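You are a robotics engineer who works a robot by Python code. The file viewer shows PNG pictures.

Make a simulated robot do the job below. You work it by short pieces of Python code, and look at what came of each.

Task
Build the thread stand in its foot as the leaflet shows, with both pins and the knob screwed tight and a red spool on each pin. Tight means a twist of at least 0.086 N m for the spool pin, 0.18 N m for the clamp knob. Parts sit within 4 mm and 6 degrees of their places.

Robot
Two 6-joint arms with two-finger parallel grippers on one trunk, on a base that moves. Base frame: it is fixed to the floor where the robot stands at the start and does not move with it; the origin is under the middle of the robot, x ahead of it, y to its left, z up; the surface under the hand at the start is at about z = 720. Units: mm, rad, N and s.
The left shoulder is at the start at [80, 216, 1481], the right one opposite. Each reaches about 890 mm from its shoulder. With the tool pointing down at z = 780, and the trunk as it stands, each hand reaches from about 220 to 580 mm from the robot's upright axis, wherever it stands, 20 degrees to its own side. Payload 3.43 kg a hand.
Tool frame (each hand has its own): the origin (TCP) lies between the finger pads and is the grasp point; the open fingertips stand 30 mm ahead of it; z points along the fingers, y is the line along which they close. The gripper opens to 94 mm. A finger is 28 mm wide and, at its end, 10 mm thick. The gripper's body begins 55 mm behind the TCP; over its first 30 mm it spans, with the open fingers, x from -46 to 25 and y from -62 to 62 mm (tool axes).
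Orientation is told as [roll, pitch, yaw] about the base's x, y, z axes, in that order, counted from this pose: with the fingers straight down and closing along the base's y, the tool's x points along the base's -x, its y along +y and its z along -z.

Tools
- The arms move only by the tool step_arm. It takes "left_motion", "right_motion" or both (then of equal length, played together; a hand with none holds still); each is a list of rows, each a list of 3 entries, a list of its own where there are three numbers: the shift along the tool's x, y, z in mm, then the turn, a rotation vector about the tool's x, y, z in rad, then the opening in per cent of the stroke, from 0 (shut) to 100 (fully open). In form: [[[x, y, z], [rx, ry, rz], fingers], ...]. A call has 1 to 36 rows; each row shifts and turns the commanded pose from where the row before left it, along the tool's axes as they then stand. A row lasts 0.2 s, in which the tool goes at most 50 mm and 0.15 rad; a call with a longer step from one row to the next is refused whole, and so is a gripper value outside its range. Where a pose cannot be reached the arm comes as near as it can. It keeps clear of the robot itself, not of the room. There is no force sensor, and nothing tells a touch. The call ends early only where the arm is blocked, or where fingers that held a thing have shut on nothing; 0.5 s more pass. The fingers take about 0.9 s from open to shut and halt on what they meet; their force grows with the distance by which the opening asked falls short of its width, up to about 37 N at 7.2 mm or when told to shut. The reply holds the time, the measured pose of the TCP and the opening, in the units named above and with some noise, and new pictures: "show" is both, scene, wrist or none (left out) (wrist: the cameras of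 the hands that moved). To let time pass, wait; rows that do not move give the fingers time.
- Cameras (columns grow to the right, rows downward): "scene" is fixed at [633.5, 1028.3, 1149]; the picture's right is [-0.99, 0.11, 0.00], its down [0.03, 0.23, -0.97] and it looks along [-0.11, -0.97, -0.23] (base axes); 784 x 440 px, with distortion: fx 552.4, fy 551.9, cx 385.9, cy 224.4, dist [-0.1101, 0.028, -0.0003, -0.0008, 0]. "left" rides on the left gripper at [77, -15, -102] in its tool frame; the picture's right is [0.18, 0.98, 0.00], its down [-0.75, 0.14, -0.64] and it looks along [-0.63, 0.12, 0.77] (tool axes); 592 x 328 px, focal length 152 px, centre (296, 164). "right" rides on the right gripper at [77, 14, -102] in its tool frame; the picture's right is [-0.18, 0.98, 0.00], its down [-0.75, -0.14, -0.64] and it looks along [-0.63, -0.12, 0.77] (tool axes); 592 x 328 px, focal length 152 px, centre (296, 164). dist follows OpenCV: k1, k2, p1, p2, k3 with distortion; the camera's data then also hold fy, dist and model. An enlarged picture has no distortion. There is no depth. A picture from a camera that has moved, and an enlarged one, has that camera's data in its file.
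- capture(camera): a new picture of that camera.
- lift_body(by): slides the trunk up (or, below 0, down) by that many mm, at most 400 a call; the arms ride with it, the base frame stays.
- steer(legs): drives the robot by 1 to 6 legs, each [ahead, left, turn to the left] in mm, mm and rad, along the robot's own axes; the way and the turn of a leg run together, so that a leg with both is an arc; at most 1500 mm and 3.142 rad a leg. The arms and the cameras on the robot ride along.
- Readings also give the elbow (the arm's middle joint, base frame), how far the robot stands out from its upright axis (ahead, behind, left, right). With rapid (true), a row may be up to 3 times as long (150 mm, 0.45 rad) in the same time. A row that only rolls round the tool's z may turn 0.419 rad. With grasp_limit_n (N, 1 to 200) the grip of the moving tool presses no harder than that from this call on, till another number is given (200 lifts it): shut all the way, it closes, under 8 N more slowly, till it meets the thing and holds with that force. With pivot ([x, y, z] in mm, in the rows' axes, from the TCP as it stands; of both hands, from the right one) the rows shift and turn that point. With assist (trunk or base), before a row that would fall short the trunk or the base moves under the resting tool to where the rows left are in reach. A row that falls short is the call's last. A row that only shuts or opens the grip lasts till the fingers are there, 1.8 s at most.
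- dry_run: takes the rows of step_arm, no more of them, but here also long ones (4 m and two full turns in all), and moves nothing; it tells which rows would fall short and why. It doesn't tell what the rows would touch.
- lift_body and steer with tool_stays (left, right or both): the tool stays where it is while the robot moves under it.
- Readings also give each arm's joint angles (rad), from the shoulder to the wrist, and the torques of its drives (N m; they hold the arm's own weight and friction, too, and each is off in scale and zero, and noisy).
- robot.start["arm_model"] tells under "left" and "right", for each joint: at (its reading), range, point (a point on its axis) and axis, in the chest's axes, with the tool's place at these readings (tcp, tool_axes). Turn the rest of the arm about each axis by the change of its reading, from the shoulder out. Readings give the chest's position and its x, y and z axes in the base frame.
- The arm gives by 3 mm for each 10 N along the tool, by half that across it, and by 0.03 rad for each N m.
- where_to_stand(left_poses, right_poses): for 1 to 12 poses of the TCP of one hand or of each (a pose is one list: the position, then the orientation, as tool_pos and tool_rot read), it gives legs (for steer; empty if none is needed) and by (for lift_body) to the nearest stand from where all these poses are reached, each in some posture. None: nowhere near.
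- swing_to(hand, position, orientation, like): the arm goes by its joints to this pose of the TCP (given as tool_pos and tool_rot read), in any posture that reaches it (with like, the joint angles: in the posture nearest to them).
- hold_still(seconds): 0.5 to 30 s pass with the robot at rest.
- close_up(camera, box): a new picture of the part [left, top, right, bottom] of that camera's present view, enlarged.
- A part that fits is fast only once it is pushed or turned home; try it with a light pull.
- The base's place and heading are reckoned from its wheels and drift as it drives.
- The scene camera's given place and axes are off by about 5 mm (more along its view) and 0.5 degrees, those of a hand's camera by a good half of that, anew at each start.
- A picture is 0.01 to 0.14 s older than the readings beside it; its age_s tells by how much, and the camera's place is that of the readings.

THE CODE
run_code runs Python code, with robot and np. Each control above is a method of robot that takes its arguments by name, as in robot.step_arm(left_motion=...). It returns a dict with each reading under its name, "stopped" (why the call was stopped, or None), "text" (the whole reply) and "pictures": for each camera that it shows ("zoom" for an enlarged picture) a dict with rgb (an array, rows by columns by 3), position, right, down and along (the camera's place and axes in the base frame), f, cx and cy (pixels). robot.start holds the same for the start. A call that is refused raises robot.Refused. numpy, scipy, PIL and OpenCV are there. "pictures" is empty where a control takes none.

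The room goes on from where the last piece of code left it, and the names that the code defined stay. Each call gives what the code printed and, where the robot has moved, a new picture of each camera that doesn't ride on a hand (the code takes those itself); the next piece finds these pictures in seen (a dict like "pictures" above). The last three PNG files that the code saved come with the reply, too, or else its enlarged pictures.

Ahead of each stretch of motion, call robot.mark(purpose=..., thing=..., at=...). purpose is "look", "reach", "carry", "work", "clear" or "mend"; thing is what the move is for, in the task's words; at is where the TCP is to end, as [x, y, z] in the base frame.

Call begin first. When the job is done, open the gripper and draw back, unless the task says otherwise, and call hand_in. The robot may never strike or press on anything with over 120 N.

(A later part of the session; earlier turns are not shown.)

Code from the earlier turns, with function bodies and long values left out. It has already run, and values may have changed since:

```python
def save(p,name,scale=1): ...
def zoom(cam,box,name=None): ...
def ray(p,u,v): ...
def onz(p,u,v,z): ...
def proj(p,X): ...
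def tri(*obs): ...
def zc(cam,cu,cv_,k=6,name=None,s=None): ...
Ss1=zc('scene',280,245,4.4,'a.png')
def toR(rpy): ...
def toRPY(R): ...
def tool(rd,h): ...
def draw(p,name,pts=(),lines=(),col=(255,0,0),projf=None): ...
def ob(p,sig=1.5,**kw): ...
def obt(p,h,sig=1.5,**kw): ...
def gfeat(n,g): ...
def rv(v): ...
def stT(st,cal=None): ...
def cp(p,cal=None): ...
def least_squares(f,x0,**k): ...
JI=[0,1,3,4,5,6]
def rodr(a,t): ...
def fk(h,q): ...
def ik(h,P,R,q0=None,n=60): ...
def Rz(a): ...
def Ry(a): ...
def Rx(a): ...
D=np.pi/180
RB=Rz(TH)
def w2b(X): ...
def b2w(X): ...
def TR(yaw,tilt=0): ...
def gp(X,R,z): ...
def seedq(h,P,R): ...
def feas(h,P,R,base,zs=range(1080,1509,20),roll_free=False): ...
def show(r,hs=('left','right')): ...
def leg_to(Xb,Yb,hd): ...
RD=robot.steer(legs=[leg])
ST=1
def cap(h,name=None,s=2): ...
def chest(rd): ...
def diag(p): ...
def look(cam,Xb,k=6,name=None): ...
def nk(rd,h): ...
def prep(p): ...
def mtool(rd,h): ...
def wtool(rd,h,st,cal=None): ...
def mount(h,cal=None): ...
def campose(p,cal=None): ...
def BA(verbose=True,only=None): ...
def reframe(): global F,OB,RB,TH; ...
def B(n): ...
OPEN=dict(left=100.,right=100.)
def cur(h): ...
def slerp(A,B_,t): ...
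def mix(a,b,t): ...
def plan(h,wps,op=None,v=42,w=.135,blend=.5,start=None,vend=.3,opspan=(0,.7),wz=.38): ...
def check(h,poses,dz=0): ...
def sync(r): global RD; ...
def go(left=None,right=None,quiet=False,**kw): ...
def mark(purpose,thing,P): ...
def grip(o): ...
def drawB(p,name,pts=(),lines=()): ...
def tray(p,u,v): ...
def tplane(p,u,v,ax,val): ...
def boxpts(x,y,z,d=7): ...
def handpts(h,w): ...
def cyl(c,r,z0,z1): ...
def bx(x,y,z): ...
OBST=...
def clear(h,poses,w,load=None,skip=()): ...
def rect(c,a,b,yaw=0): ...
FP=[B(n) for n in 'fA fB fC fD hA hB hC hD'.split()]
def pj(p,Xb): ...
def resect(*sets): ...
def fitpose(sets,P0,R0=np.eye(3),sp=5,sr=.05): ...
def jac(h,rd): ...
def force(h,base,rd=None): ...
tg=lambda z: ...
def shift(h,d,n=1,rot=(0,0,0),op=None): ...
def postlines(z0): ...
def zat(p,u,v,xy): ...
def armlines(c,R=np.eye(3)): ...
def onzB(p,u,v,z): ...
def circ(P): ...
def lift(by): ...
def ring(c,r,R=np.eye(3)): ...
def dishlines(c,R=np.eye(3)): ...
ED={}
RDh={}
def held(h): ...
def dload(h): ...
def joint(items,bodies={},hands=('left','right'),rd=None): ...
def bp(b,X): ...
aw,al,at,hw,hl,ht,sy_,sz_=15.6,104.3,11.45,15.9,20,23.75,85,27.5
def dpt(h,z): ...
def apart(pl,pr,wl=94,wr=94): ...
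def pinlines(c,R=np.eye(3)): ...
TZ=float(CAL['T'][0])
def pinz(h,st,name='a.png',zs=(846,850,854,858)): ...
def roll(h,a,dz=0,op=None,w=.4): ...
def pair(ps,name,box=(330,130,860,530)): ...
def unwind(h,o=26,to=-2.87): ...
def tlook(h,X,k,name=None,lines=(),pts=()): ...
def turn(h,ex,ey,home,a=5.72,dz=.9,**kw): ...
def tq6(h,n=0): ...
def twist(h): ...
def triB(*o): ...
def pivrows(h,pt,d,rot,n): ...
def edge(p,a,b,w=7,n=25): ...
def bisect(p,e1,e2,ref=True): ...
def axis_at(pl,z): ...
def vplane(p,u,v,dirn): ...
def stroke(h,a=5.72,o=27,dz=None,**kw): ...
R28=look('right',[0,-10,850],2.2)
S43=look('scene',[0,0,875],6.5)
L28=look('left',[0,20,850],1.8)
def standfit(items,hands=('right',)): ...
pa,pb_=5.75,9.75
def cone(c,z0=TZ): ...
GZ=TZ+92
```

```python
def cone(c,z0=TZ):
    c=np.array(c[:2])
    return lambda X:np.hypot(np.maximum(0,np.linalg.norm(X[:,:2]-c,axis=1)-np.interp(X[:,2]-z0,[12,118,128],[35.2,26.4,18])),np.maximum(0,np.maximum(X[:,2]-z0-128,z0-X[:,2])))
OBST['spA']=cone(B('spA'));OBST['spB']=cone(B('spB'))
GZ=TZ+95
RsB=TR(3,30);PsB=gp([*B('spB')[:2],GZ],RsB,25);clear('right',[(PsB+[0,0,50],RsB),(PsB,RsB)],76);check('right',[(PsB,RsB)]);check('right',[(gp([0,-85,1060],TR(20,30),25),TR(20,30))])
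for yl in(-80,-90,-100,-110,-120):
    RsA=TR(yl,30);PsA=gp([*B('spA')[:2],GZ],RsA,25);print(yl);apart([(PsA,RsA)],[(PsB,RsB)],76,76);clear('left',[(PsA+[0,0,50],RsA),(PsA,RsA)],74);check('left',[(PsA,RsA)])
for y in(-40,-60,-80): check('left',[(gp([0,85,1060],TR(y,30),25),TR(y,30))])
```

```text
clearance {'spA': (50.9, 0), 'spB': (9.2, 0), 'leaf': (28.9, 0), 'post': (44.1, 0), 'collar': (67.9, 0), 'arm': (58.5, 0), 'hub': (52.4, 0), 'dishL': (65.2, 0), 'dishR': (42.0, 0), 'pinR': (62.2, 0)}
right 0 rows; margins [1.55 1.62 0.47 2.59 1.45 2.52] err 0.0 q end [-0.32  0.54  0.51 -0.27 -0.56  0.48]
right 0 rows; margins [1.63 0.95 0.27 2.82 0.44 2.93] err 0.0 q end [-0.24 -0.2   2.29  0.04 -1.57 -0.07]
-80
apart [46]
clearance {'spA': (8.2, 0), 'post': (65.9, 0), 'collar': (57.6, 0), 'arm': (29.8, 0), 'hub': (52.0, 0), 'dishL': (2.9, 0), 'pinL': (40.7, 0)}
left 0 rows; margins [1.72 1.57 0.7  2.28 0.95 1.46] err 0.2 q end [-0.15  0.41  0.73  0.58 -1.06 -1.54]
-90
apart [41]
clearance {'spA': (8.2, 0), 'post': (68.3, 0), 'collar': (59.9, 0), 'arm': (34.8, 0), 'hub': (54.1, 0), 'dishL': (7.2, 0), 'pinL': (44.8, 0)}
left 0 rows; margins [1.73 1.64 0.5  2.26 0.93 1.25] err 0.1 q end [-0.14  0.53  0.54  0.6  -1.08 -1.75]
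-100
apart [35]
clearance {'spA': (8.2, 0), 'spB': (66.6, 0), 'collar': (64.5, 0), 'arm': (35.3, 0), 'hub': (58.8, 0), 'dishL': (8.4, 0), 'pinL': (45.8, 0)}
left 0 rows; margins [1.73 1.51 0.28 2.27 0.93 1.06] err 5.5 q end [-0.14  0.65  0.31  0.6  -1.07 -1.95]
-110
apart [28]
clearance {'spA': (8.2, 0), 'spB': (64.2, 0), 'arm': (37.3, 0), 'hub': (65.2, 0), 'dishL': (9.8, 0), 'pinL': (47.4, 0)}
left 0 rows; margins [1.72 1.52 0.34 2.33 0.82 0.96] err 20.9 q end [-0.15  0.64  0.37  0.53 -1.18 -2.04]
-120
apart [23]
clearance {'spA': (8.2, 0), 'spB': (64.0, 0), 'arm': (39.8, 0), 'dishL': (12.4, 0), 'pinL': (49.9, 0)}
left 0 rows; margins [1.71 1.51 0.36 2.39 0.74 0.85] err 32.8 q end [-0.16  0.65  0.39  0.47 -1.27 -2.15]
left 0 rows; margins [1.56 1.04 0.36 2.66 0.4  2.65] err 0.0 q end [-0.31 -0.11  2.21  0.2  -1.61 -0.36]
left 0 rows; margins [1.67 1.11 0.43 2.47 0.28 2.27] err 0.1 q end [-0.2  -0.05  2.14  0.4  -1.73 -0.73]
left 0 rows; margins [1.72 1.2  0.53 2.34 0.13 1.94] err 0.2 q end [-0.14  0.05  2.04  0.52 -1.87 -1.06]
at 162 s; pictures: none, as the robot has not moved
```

```python
for yl,t_ in((-42,20),(-38,15),(-44,15)):
    RsA=TR(yl,t_);PsA=gp([*B('spA')[:2],GZ],RsA,25);print(yl,t_);apart([(PsA,RsA)],[(PsB,RsB)],76,76);clear('left',[(PsA+[0,0,50],RsA),(PsA,RsA)],74);check('left',[(PsA,RsA)]);check('left',[(gp([0,85,1065],TR(-25,t_),25),TR(-25,t_))])
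S43=look('scene',[0,0,875],6.5);drawB(S43,'b.png',[[0,-85,945],B('spA'),B('spB')],armlines([0,0,831])+postlines(727)[2:])
```

```text
-42 20
apart [29]
clearance {'spA': (8.2, 0), 'post': (57.2, 0), 'collar': (49.8, 0), 'arm': (32.2, 0), 'hub': (43.1, 0), 'dishL': (12.9, 0), 'pinL': (15.5, 0)}
left 0 rows; margins [1.57 1.43 0.97 2.68 1.03 2.47] err 0.0 q end [-0.3   0.28  1.01  0.18 -0.97 -0.54]
left 0 rows; margins [1.45 1.15 0.4  2.85 0.19 2.96] err 0.0 q end [-0.41 -0.    2.17  0.02 -1.82 -0.04]
-38 15
apart [21]
clearance {'spA': (8.3, 0), 'post': (54.7, 0), 'collar': (49.9, 0), 'arm': (36.6, 0), 'hub': (42.4, 0), 'dishL': (21.0, 0), 'pinL': (10.2, 0)}
left 0 rows; margins [1.54 1.48 0.92 2.76 0.97 2.6 ] err 0.0 q end [-0.33  0.32  0.96  0.11 -1.04 -0.4 ]
left 0 rows; margins [1.45 1.21 0.44 2.85 0.09 2.96] err 0.0 q end [-0.42  0.05  2.12  0.01 -1.92 -0.04]
-44 15
apart [24]
clearance {'spA': (8.3, 0), 'post': (58.2, 0), 'collar': (50.5, 0), 'arm': (34.1, 0), 'hub': (44.2, 0), 'dishL': (16.0, 0), 'pinL': (19.5, 0)}
left 0 rows; margins [1.55 1.49 0.91 2.72 0.96 2.47] err 0.0 q end [-0.32  0.33  0.94  0.14 -1.04 -0.53]
left 0 rows; margins [1.45 1.21 0.44 2.85 0.09 2.96] err 0.0 q end [-0.42  0.05  2.12  0.01 -1.92 -0.04]
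at 162 s; pictures: b.png
```

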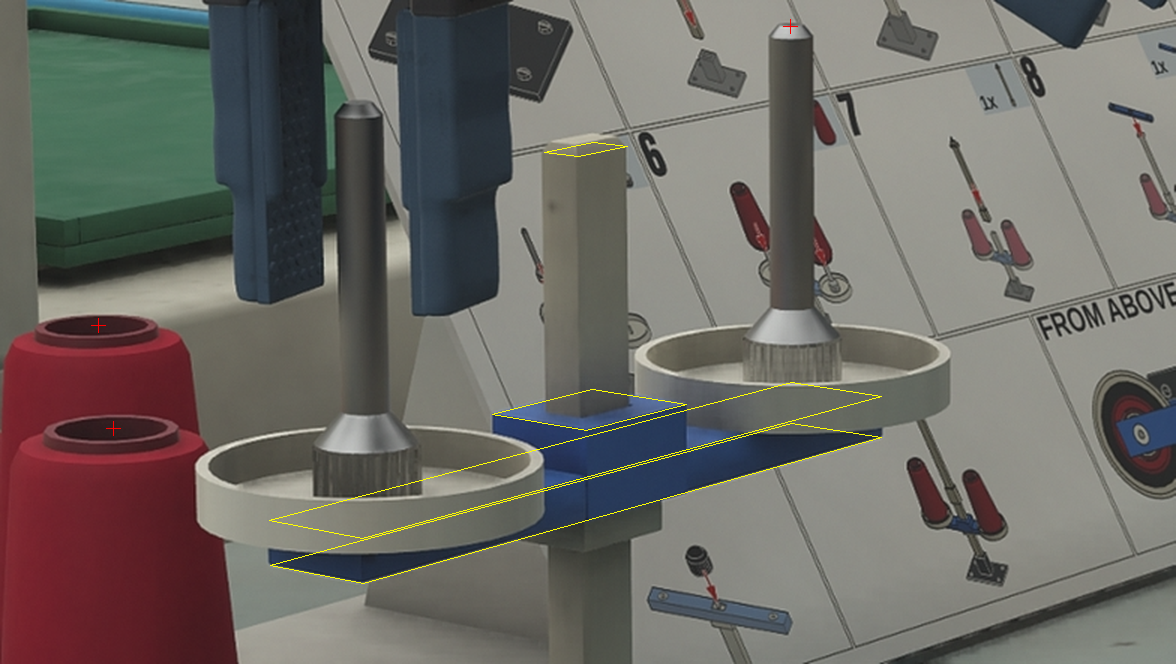

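```python
RsA=TR(-44,17);PsA=gp([*B('spA')[:2],GZ],RsA,25)
P,R=cur('left')
rl,pl=plan('left',[(P+[0,0,78],R),(np.r_[PsA[:2],1004],TR(-50,14)),(PsA+[0,0,85],RsA),(PsA+[0,0,48],RsA)],op=79,v=32,opspan=(.2,.7),blend=[(.35,.5),(.5,.5),(.5,.5)]);check('left',pl);clear('left',pl[:5],40);clear('left',pl[4:],74)
```

```text
left 11 rows; margins [1.45 1.26 0.84 2.72 0.15 2.07] err 0.0 q end [-0.31  0.26  1.2   0.15 -1.2  -0.52]
clearance {'post': (58.2, 0), 'arm': (58.5, 0), 'hub': (66.2, 0), 'dishL': (44.7, 0), 'pinL': (12.0, 0)}
clearance {'spA': (21.0, 6), 'post': (58.3, 6), 'collar': (62.7, 6), 'arm': (48.2, 6), 'hub': (51.6, 6), 'dishL': (29.8, 6), 'pinL': (23.9, 6)}
at 162 s; pictures: none, as the robot has not moved
```

```python
mark('reach','red spool',PsA)
go(left=rl)
def spoollines(c,R=np.eye(3)): return [ring(np.array(c)+R@np.array([0,0,z]),r,R) for z,r in((127.6,17.7),(12,35.2),(0,28.3))]
L30=look('left',B('spA'),2);drawB(L30,'a.png',[B('spB')],spoollines([*B('spA')[:2],TZ])[:2])
S44=look('scene',[50,60,890],4);drawB(S44,'b.png',[B('spA'),B('spB')],[])
```

```text
["left joints allow a turn about the tool's z of: [2.443, -3.491]"]
t 164.1 stopped None base [243.5, -7.1, -0.737] chest [243.6, -8.2, 1495.9]
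  left [ 99.41  75.98 888.3 ] [  0.24 -16.82 -44.13] w 73.6 q [-0.311, 0.257, 0.0, 1.21, 0.14, -1.208, -0.517] tq [-0.08, 13.08, -0.57, 7.56, -0.02, 0.25, -0.15]
at 164 s; pictures: scene, a.png, b.png
```

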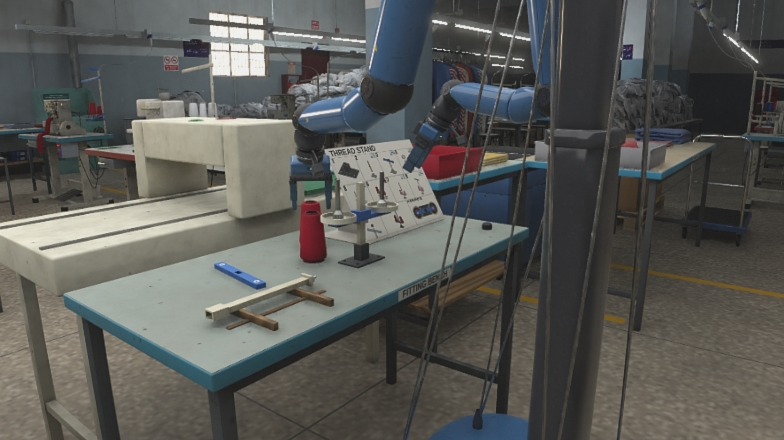

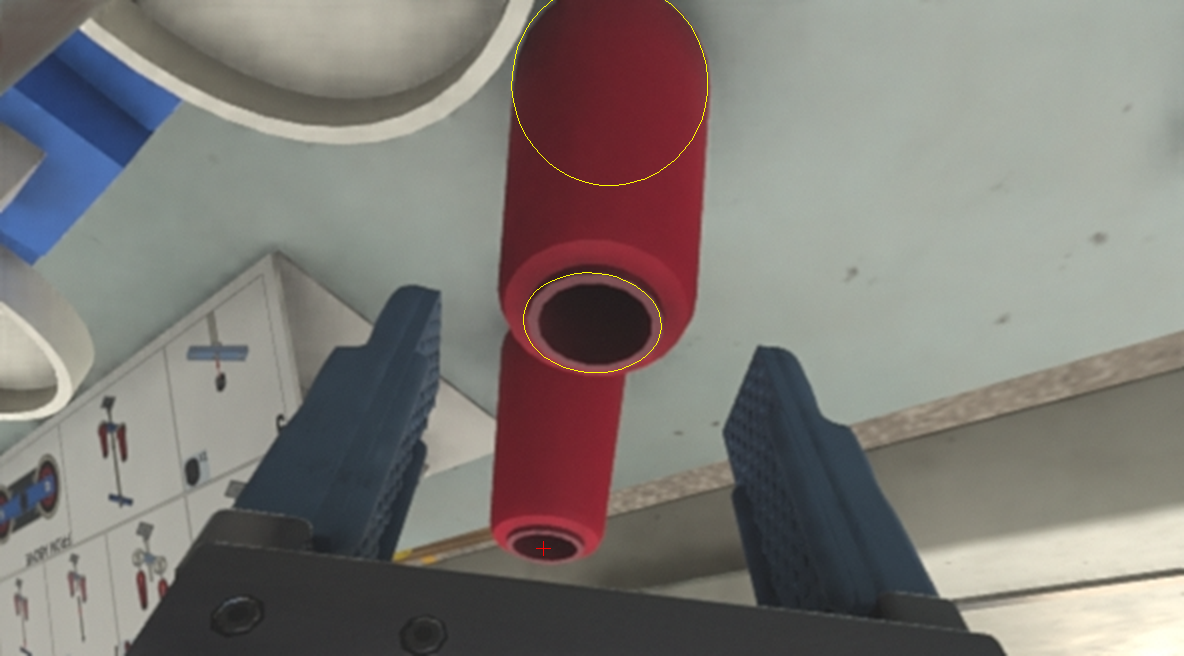

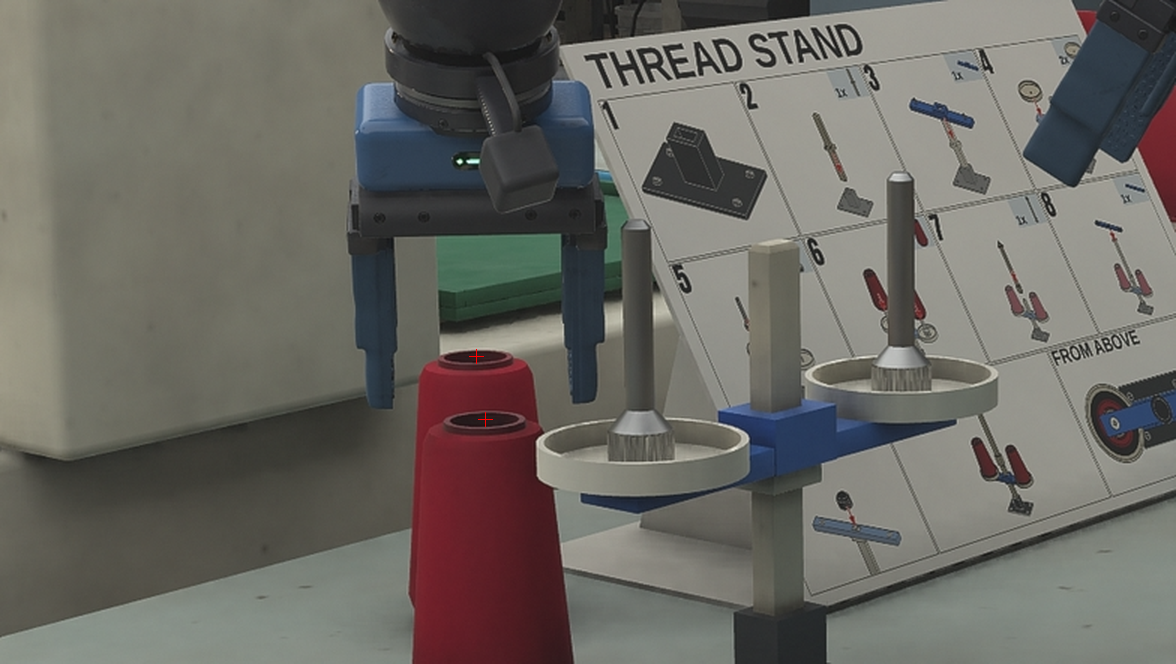

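```python
rl,pl=plan('left',[(PsA,RsA)],v=22)
go(left=rl+grip(0),grasp_limit_n=25)
P,R=cur('left');e=R.T@(np.array([*B('spA')[:2],TZ])-P);e[1]=0;ED['left']=e;RDh['left']=R.T
def sload(h): return np.array([x for z,r in((0,28.3),(12,35.2),(60,31),(118,26.4)) for x in ring([0,0,z],r)])@RDh[h].T+ED[h]
del OBST['spA']
Rl=TR(-30,17);Pl=np.array([0,85,957])-Rl@ED['left']
rl,pl=plan('left',[(np.r_[P[:2],Pl[2]+10],RsA),(Pl,Rl)],blend=[(.2,.7)]);check('left',pl);clear('left',pl,58,sload('left'));clear('left',pl[:-2],58,sload('left'))
P,R=cur('right')
rr,pr=plan('right',[([10,-150,1030],TR(15,30)),(np.r_[PsB[0]-20,PsB[1],1020],TR(5,30)),(PsB+[0,0,48],RsB)],op=82,v=36);check('right',pr);clear('right',pr,78)
apart(pl,pr,58,78)
c,Q=held('left');S45=look('scene',[80,60,800],5);drawB(S45,'b.png',[],spoollines(c,Q))
L31=look('left',B('spA'),2);drawB(L31,'a.png',[],spoollines(c,Q)[:2])
```

```text
["left joints allow a turn about the tool's z of: [2.443, -3.491]"]
t 167.5 stopped None base [243.5, -7.1, -0.737] chest [243.5, -8.1, 1495.9]
  left [ 99.11  76.04 838.1 ] [ -0.39 -17.17 -43.9 ] w 53.3 q [-0.305, 0.311, 0.0, 0.969, 0.168, -1.021, -0.555] tq [-0.01, 13.32, -0.76, 6.89, 0.18, 0.31, -0.13]
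left 10 rows; margins [1.47 1.17 0.45 2.69 0.17 2.44] err 0.0 q end [-0.4   0.02  2.11  0.04 -1.83 -0.13]
clearance {'table': (5.4, 0), 'post': (55.2, 8), 'collar': (59.4, 0), 'arm': (40.0, 0), 'hub': (53.2, 0), 'dishL': (17.0, 0), 'pinL': (13.1, 8)}
clearance {'table': (5.4, 0), 'post': (58.8, 7), 'collar': (59.4, 0), 'arm': (40.0, 0), 'hub': (53.2, 0), 'dishL': (17.0, 0), 'pinL': (14.6, 7)}
right 14 rows; margins [1.55 0.85 0.47 2.57 0.62 2.39] err 0.0 q end [-0.32  0.41  0.91 -0.2  -0.82  0.39]
clearance {'spB': (22.2, 13), 'leaf': (9.8, 7), 'post': (49.0, 13), 'pinR': (38.4, 3)}
apart [215, 204, 183, 154, 127, 99, 74, 64, 69, 63, 62, 63, 76, 73, 72]
at 168 s; pictures: scene, b.png, a.png
```

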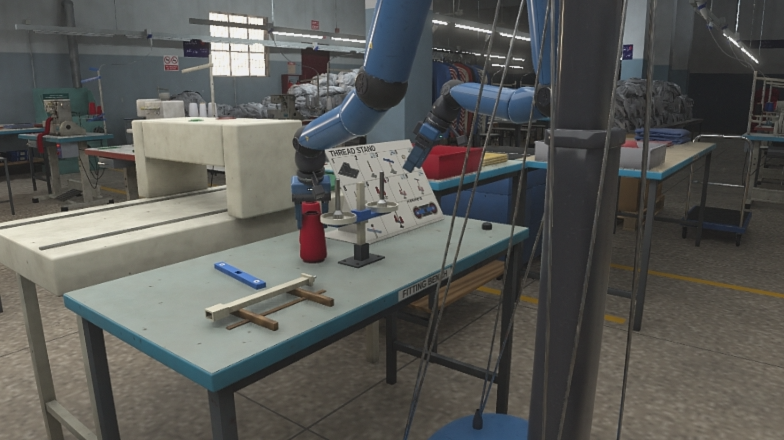

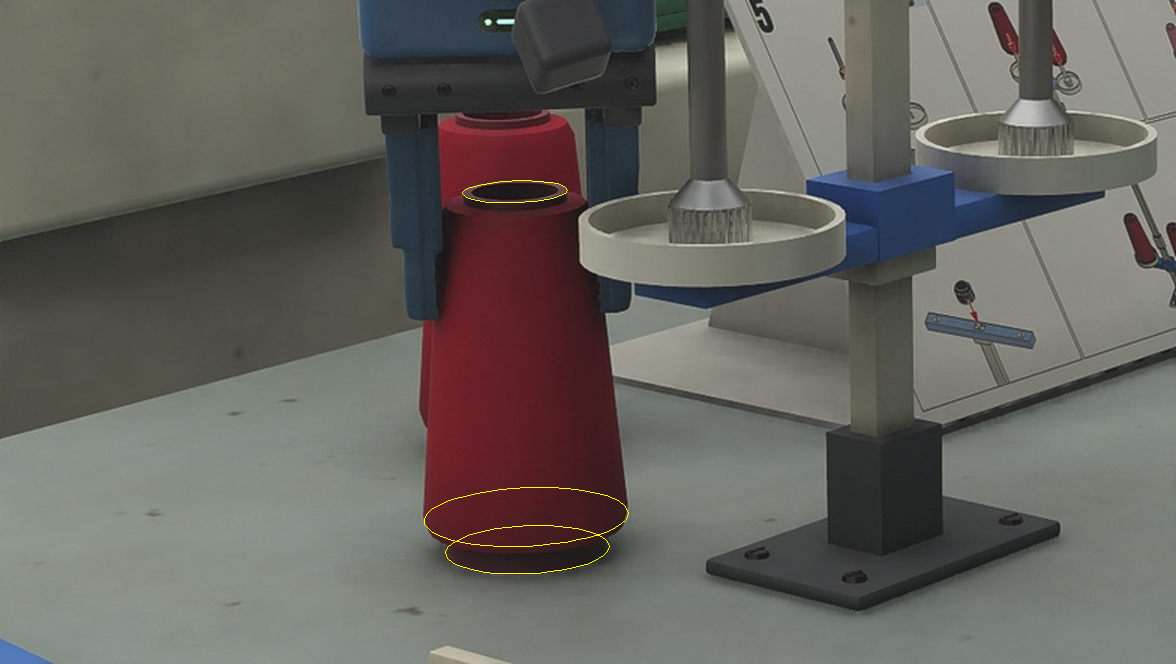

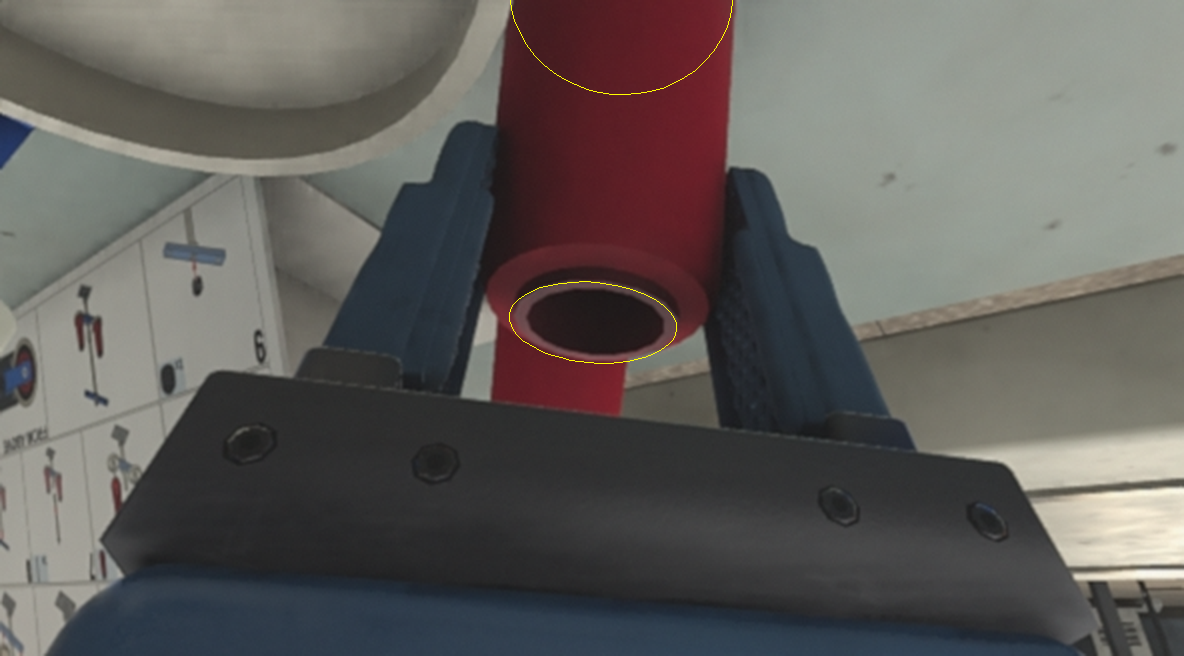

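```python
from scipy.spatial import cKDTree
def armpts(h,pose,q0=None):
    c,C=chest(RD);Rs,t=stT(ST);c=Rs@c+t;C=Rs@C;P,R=pose;p=C.T@(b2w(P)-c);r=C.T@RB@R
    q,e,mg=ik(h,p,r,np.array(RD[h+'_joint angles'])[JI]);PP=w2b(fk(h,q)[2]@C.T+c)
    return np.vstack([np.linspace(PP[2],PP[3],6),np.linspace(PP[3],PP[4],12)]),np.r_[np.linspace(58,48,6),np.linspace(48,36,12)]
def apart2(pl,pr,wl,wr,ll=None,lr=None):
    A=handpts('left',wl);Bp=handpts('right',wr)
    if ll is not None: A=np.vstack([A,ll])
    if lr is not None: Bp=np.vstack([Bp,lr])
    out=[];fo={}
    for i in range(max(len(pl),len(pr))):
        a=pl[min(i,len(pl)-1)];b=pr[min(i,len(pr)-1)];ta=cKDTree(A@a[1].T+a[0]);Bw=Bp@b[1].T+b[0];tb=cKDTree(Bw);fa,ra=armpts('left',a);fb,rb=armpts('right',b)
        out.append(int(min(ta.query(Bw)[0].min(),(ta.query(fb)[0]-rb).min(),(tb.query(fa)[0]-ra).min(),(np.linalg.norm(fa[:,None]-fb,axis=2)-ra[:,None]-rb).min())))
        for k,f in OBST.items():
            d=min((f(fa)-ra).min(),(f(fb)-rb).min())
            if d<60: fo[k]=min(fo.get(k,99),int(d))
    print('apart',out,'forearms',fo)
P,R=cur('left');rl,pl=plan('left',[(np.r_[P[0]+8,P[1]+10,Pl[2]+12],RsA),(Pl,Rl)],blend=[(.2,.7)]);check('left',pl);clear('left',pl,58,sload('left'))
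rr,pr=plan('right',[([-20,-150,1020],TR(15,30)),([60,-25,1030],TR(5,30)),(PsB+[-15,3,130],RsB),(PsB+[0,0,48],RsB)],op=82,v=36);check('right',pr);clear('right',pr,78)
apart2(pl,pr,58,78,sload('left'))
```

```text
left 11 rows; margins [1.47 1.17 0.45 2.69 0.17 2.44] err 0.0 q end [-0.4   0.02  2.11  0.04 -1.83 -0.13]
clearance {'table': (4.9, 0), 'post': (55.7, 10), 'collar': (59.6, 0), 'arm': (40.1, 0), 'hub': (53.4, 0), 'dishL': (17.0, 0), 'pinL': (13.5, 9)}
right 14 rows; margins [1.47 0.83 0.42 2.57 0.61 2.39] err 0.0 q end [-0.32  0.41  0.91 -0.2  -0.82  0.39]
clearance {'spB': (22.2, 13), 'leaf': (27.9, 13), 'post': (49.0, 13), 'pinR': (36.6, 3)}
apart [215, 205, 186, 157, 125, 93, 63, 32, 18, 38, 43, 57, 59, 61, 65] forearms {}
at 168 s; pictures: none, as the robot has not moved
```

```python
def delay(h,rows,poses,n): return [[[0,0,0],[0,0,0],OPEN[h]]]*n+rows,[poses[0]]*n+poses
rr,pr=delay('right',rr,pr,3);apart2(pl,pr,58,78,sload('left'))
mark('carry','red spool',Pl)
go(left=rl,right=rr)
c,Q=held('left');print(c);S45=look('scene',[0,60,990],4);drawB(S45,'b.png',[[0,85,945]],spoollines(c,Q))
R31=look('right',B('spB'),2);drawB(R31,'a.png',[],spoollines([*B('spB')[:2],TZ])[:2])
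L31=look('left',c+[0,0,50],1.6);drawB(L31,'c.png',[[0,85,945],[0,-85,945]]+FP,spoollines(c,Q)[:2])
```

```text
apart [215, 214, 213, 217, 208, 193, 170, 137, 88, 53, 38, 42, 41, 46, 57, 59, 61, 65] forearms {}
["left joints allow a turn about the tool's z of: [2.793, -3.142]", "right joints allow a turn about the tool's z of: [2.618, -3.316]"]
t 171.5 stopped None base [243.5, -7.1, -0.737] chest [243.7, -8.2, 1495.9]
  left [  -7.41   87.52 1076.03] [ -0.07 -17.   -29.99] w 53.3 q [-0.407, 0.016, 0.0, 2.117, 0.042, -1.84, -0.124] tq [0.16, 9.2, -0.62, 7.26, -0.01, 0.42, -0.12]
  right [193.68 -24.71 884.62] [  0.03 -29.69   3.68] w 76.2 q [-0.316, 0.407, 0.0, 0.913, -0.185, -0.827, 0.368] tq [-0.21, 13.16, -0.01, 9.94, -0.12, 0.44, 0.0]
[ -1.32  83.85 958.17]
at 172 s; pictures: scene, b.png, a.png, c.png
```

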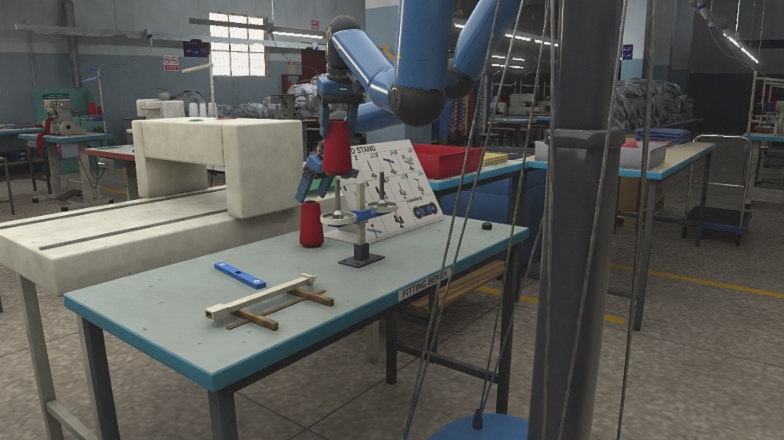

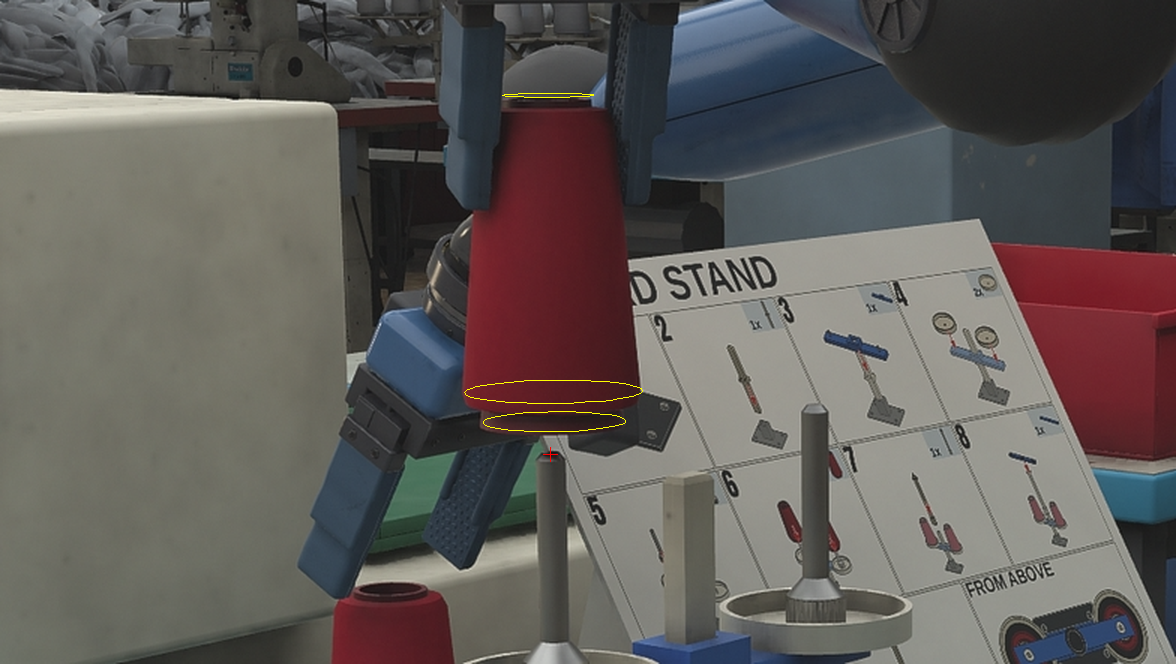

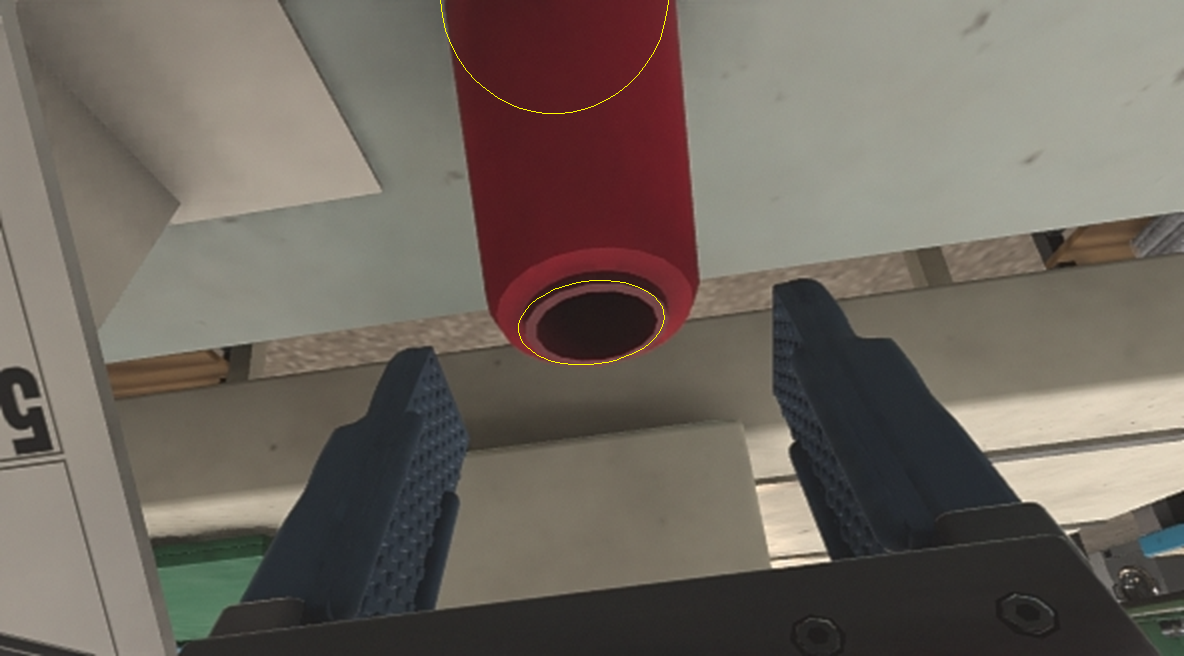

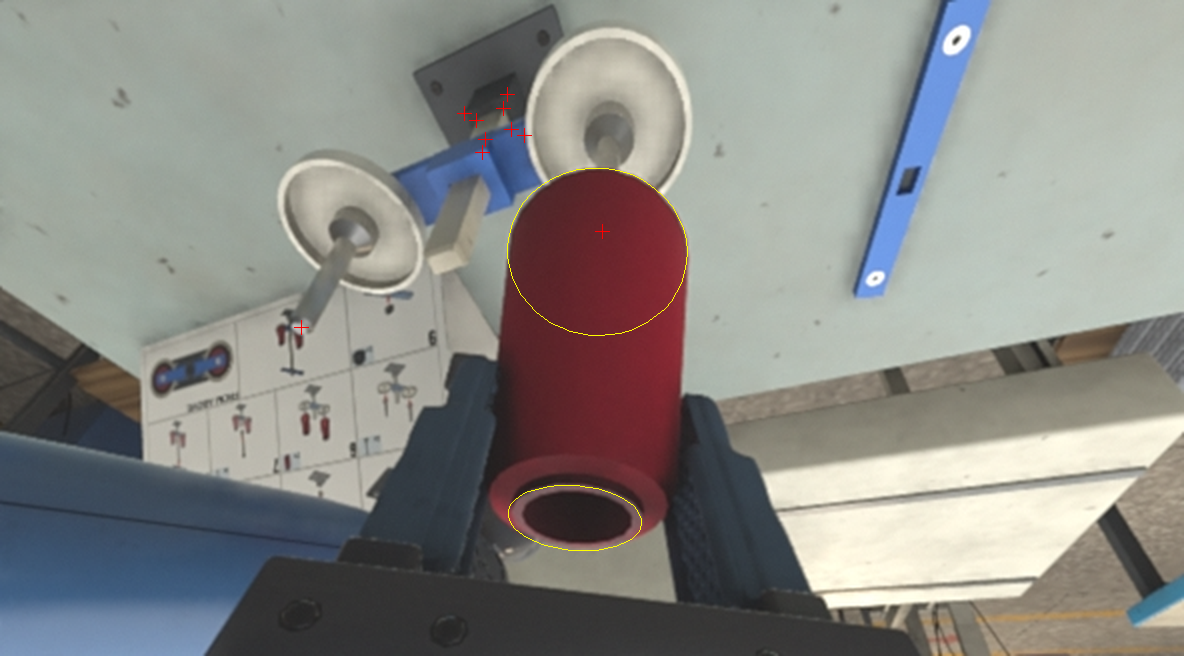

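```python
spB2=onzB(R31,595,325,B('spB')[2]);print(spB2,B('spB'))
PsB=gp([B('spB')[0],spB2[1],GZ],RsB,25)
rr,pr=plan('right',[(PsB,RsB)],v=22);check('right',pr);apart2([cur('left')],pr,58,78,sload('left'))
mark('reach','red spool',PsB)
go(right=rr+grip(0),grasp_limit_n=25)
P,R=cur('right');e=R.T@(np.array([*B('spB')[:2],TZ])-P);e[1]=0;ED['right']=e;RDh['right']=R.T
del OBST['spB']
Rr=TR(22,30);Pr=np.array([0,-85,957])-Rr@ED['right']
rr,pr=plan('right',[(P+[-10,8,110],RsB),([110,-35,Pr[2]+5],TR(8,30)),(Pr+[40,0,12],TR(20,30)),(Pr,Rr)]);check('right',pr);clear('right',pr,58,sload('right'));apart2([cur('left')],pr,58,58,sload('left'),sload('right'))
c,Q=held('right');S45=look('scene',[200,-26,800],5);drawB(S45,'b.png',[],spoollines(c,Q))
```

```text
[205.76 -25.28 848.11] [206.91 -26.14 848.11]
right 5 rows; margins [1.55 1.56 0.47 2.59 1.18 2.52] err 0.2 q end [-0.32  0.54  0.51 -0.27 -0.56  0.48]
apart [64, 64, 64, 63, 62, 62] forearms {'leaf': 49}
["right joints allow a turn about the tool's z of: [2.443, -3.491]"]
t 174.7 stopped None base [243.5, -7.1, -0.737] chest [243.7, -8.1, 1495.9]
  right [193.73 -26.44 838.39] [ -0.26 -30.25   2.76] w 52.5 q [-0.319, 0.531, 0.0, 0.531, -0.283, -0.572, 0.497] tq [-0.44, 12.75, -0.05, 8.34, -0.13, 0.32, -0.02]
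right 12 rows; margins [1.52 0.94 0.29 2.58 0.42 2.5 ] err 0.2 q end [-0.22 -0.21  2.28  0.07 -1.55 -0.12]
clearance {'table': (5.1, 0), 'leaf': (32.9, 0), 'post': (41.0, 1), 'arm': (60.8, 0), 'hub': (54.4, 0), 'dishL': (65.1, 0), 'dishR': (44.4, 0), 'pinR': (15.7, 10)}
apart [61, 61, 60, 53, 52, 48, 51, 59, 65, 80, 86, 84, 83] forearms {'leaf': 50}
at 175 s; pictures: scene, b.png
```

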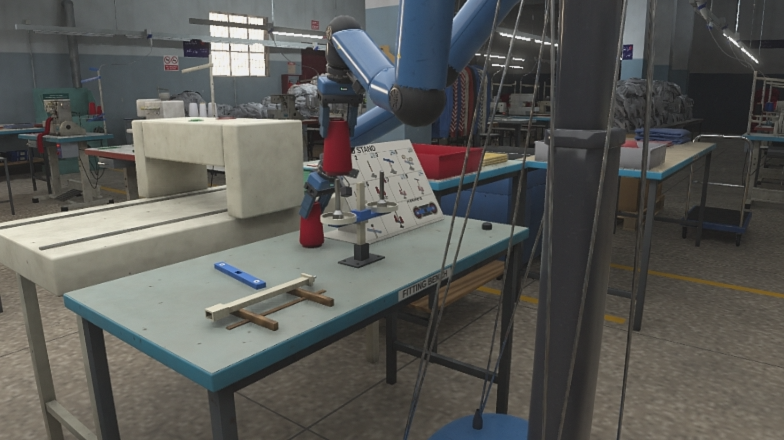

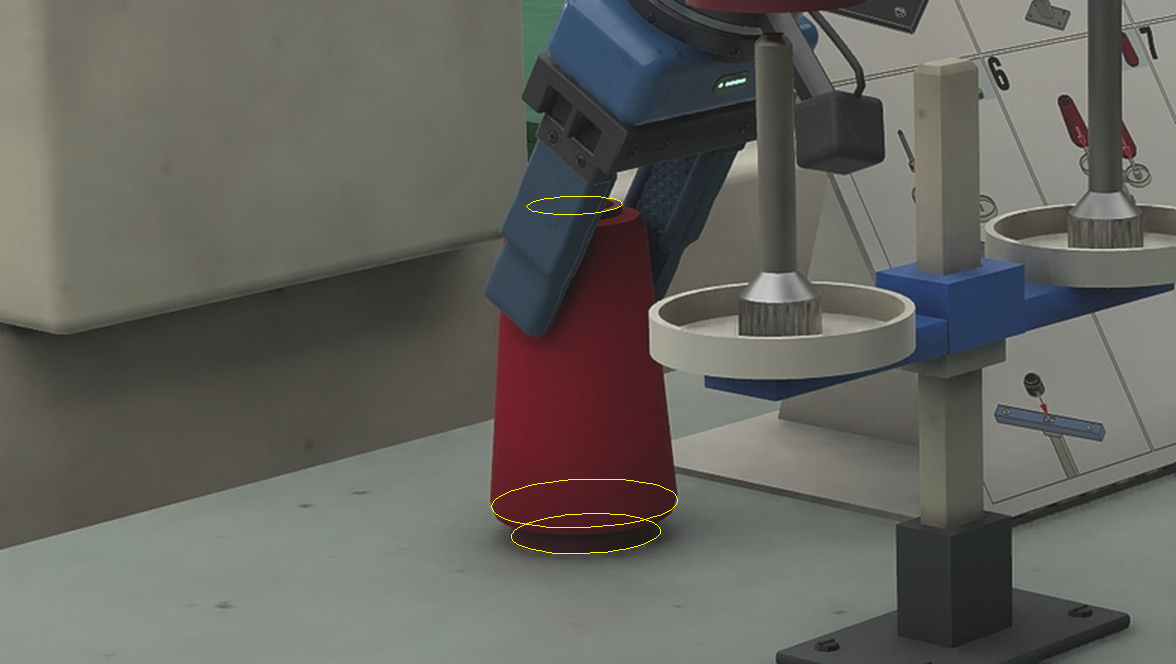

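```python
mark('carry','red spool',Pr-[0,0,111])
go(right=rr)
cl,Ql=held('left');cr,Qr=held('right');print(cl,cr)
S46=look('scene',[0,0,990],4.4);drawB(S46,'b.png',[[0,85,945],[0,-85,945]],spoollines(cl,Ql)+spoollines(cr,Qr))
R32=look('right',[0,-10,960],1.4);drawB(R32,'a.png',[[0,85,945]]+FP,spoollines(cl,Ql)[1:]+spoollines(cr,Qr)[:2])
L32=look('left',[0,0,960],1.4);drawB(L32,'c.png',[[0,-85,945]]+FP,spoollines(cl,Ql)[:2]+spoollines(cr,Qr)[1:])
```

```text
["right joints allow a turn about the tool's z of: [3.142, -2.793]"]
t 177.5 stopped None base [243.5, -7.1, -0.737] chest [243.6, -8.2, 1495.9]
  right [ -13.3   -89.98 1074.38] [  0.4  -29.97  21.83] w 52.5 q [-0.215, -0.216, 0.0, 2.283, 0.079, -1.548, -0.126] tq [0.8, 5.16, 0.1, 10.39, 0.15, 0.56, -0.13]
[ -1.59  83.99 957.72] [ -1.88 -84.59 956.2 ]
at 178 s; pictures: scene, b.png, a.png, c.png
```

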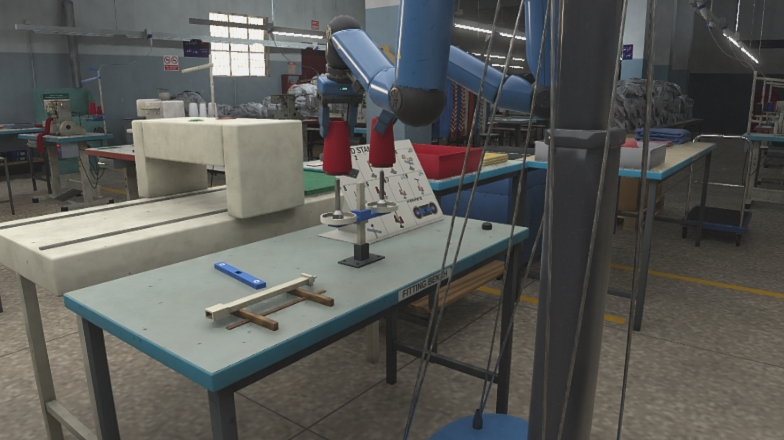

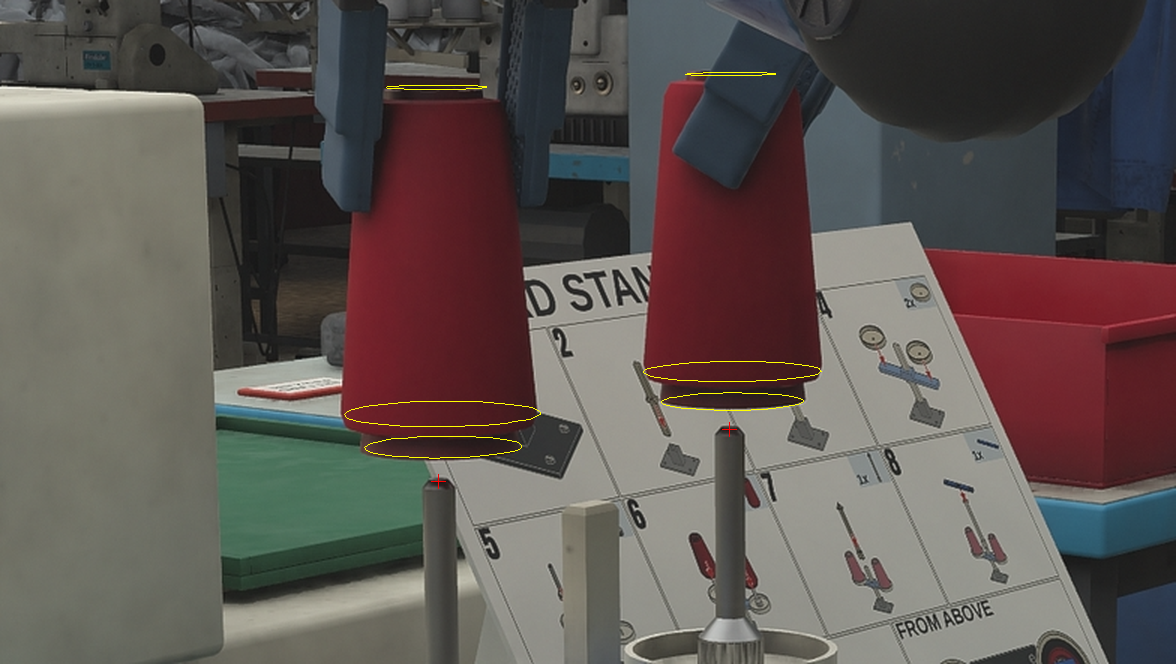

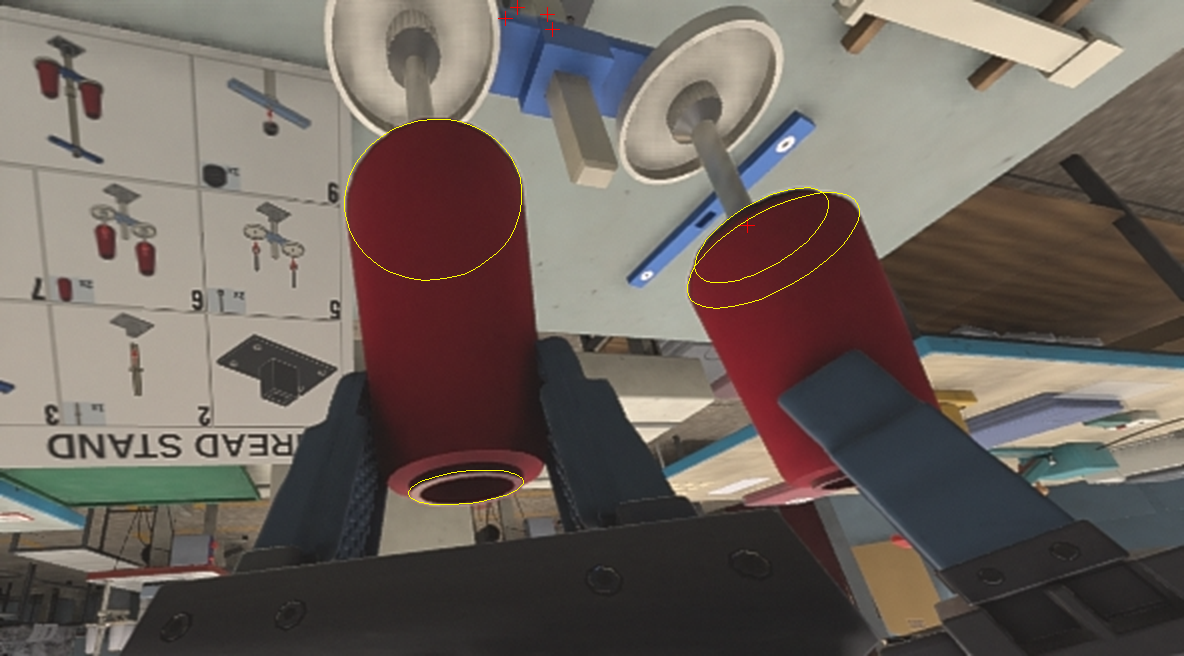

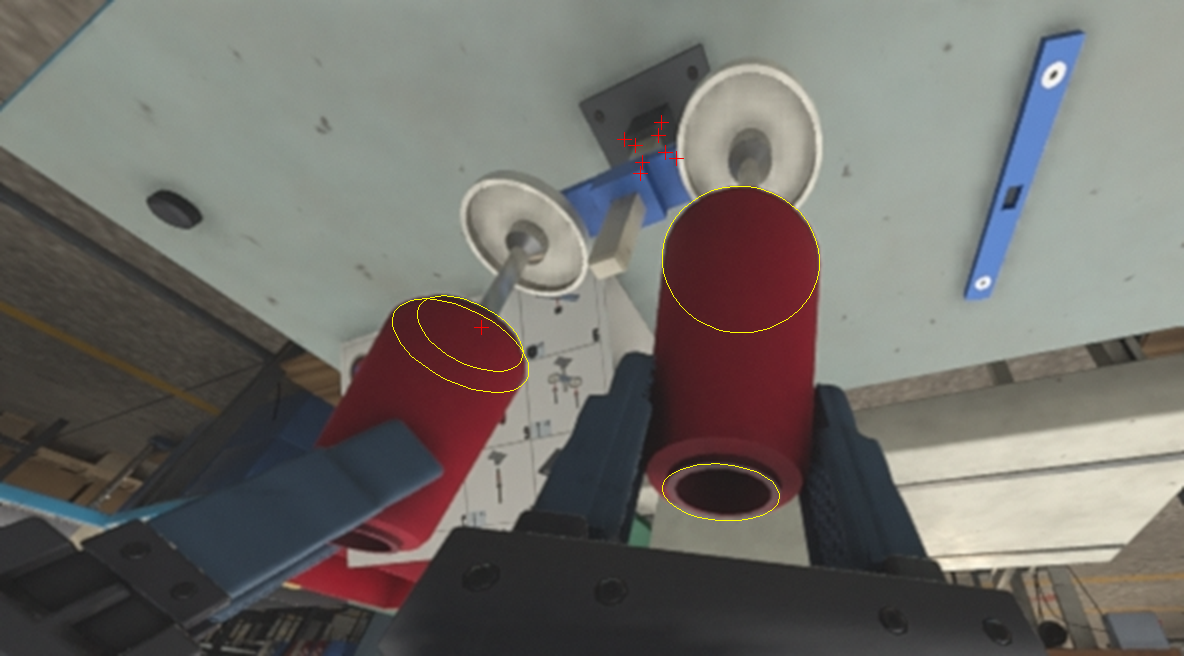

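```python
RD0=RD
P,R=cur('left');rl,pl=plan('left',[(P+[.9,.4,-10],R),(P+[.9,.4,-111.4],R)],v=18,vend=.2);clear('left',pl,58)
P,R=cur('right');rr,pr=plan('right',[(P+[1.7,-.4,-10],R),(P+[1.7,-.4,-110.2],R)],v=18,vend=.2);clear('right',pr,58)
go(left=rl,right=rr);print(force('left',RD0),force('right',RD0))
cl,Ql=held('left');cr,Qr=held('right');print(cl,cr)
S47=look('scene',[0,0,900],5);drawB(S47,'b.png',[],spoollines([0,85,845.6])[:2]+spoollines([0,-85,845.6])[:2])
R32=look('right',[0,30,860],1.6,'a.png');L32=look('left',[0,-30,860],1.6,'c.png')
```

```text
clearance {'post': (35.7, 8), 'pinL': (22.2, 7)}
clearance {'post': (38.9, 8), 'pinR': (22.6, 7)}
["left joints allow a turn about the tool's z of: [2.793, -3.142]", "right joints allow a turn about the tool's z of: [3.142, -2.793]"]
t 179.8 stopped None base [243.5, -7.1, -0.737] chest [243.5, -8.1, 1496.0]
  left [ -5.76  87.18 964.88] [ -0.06 -17.   -30.01] w 53.3 q [-0.403, -0.063, 0.0, 1.843, 0.042, -1.487, -0.141] tq [-0.11, 8.6, -0.98, 7.51, 0.06, 0.31, -0.13]
  right [ -9.36 -91.58 963.27] [  0.26 -29.97  21.85] w 52.5 q [-0.209, -0.269, 0.0, 1.97, 0.086, -1.185, -0.161] tq [-0.07, 3.62, -0.08, 10.98, 0.15, 0.5, -0.03]
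[-2.12  1.33  1.81 -0.2  -0.15 -0.1 ] [-5.03  1.02  1.96 -0.19 -0.56 -0.32]
[  0.34  83.52 847.01] [  2.15 -86.43 845.09]
at 180 s; pictures: scene, b.png, a.png, c.png
```

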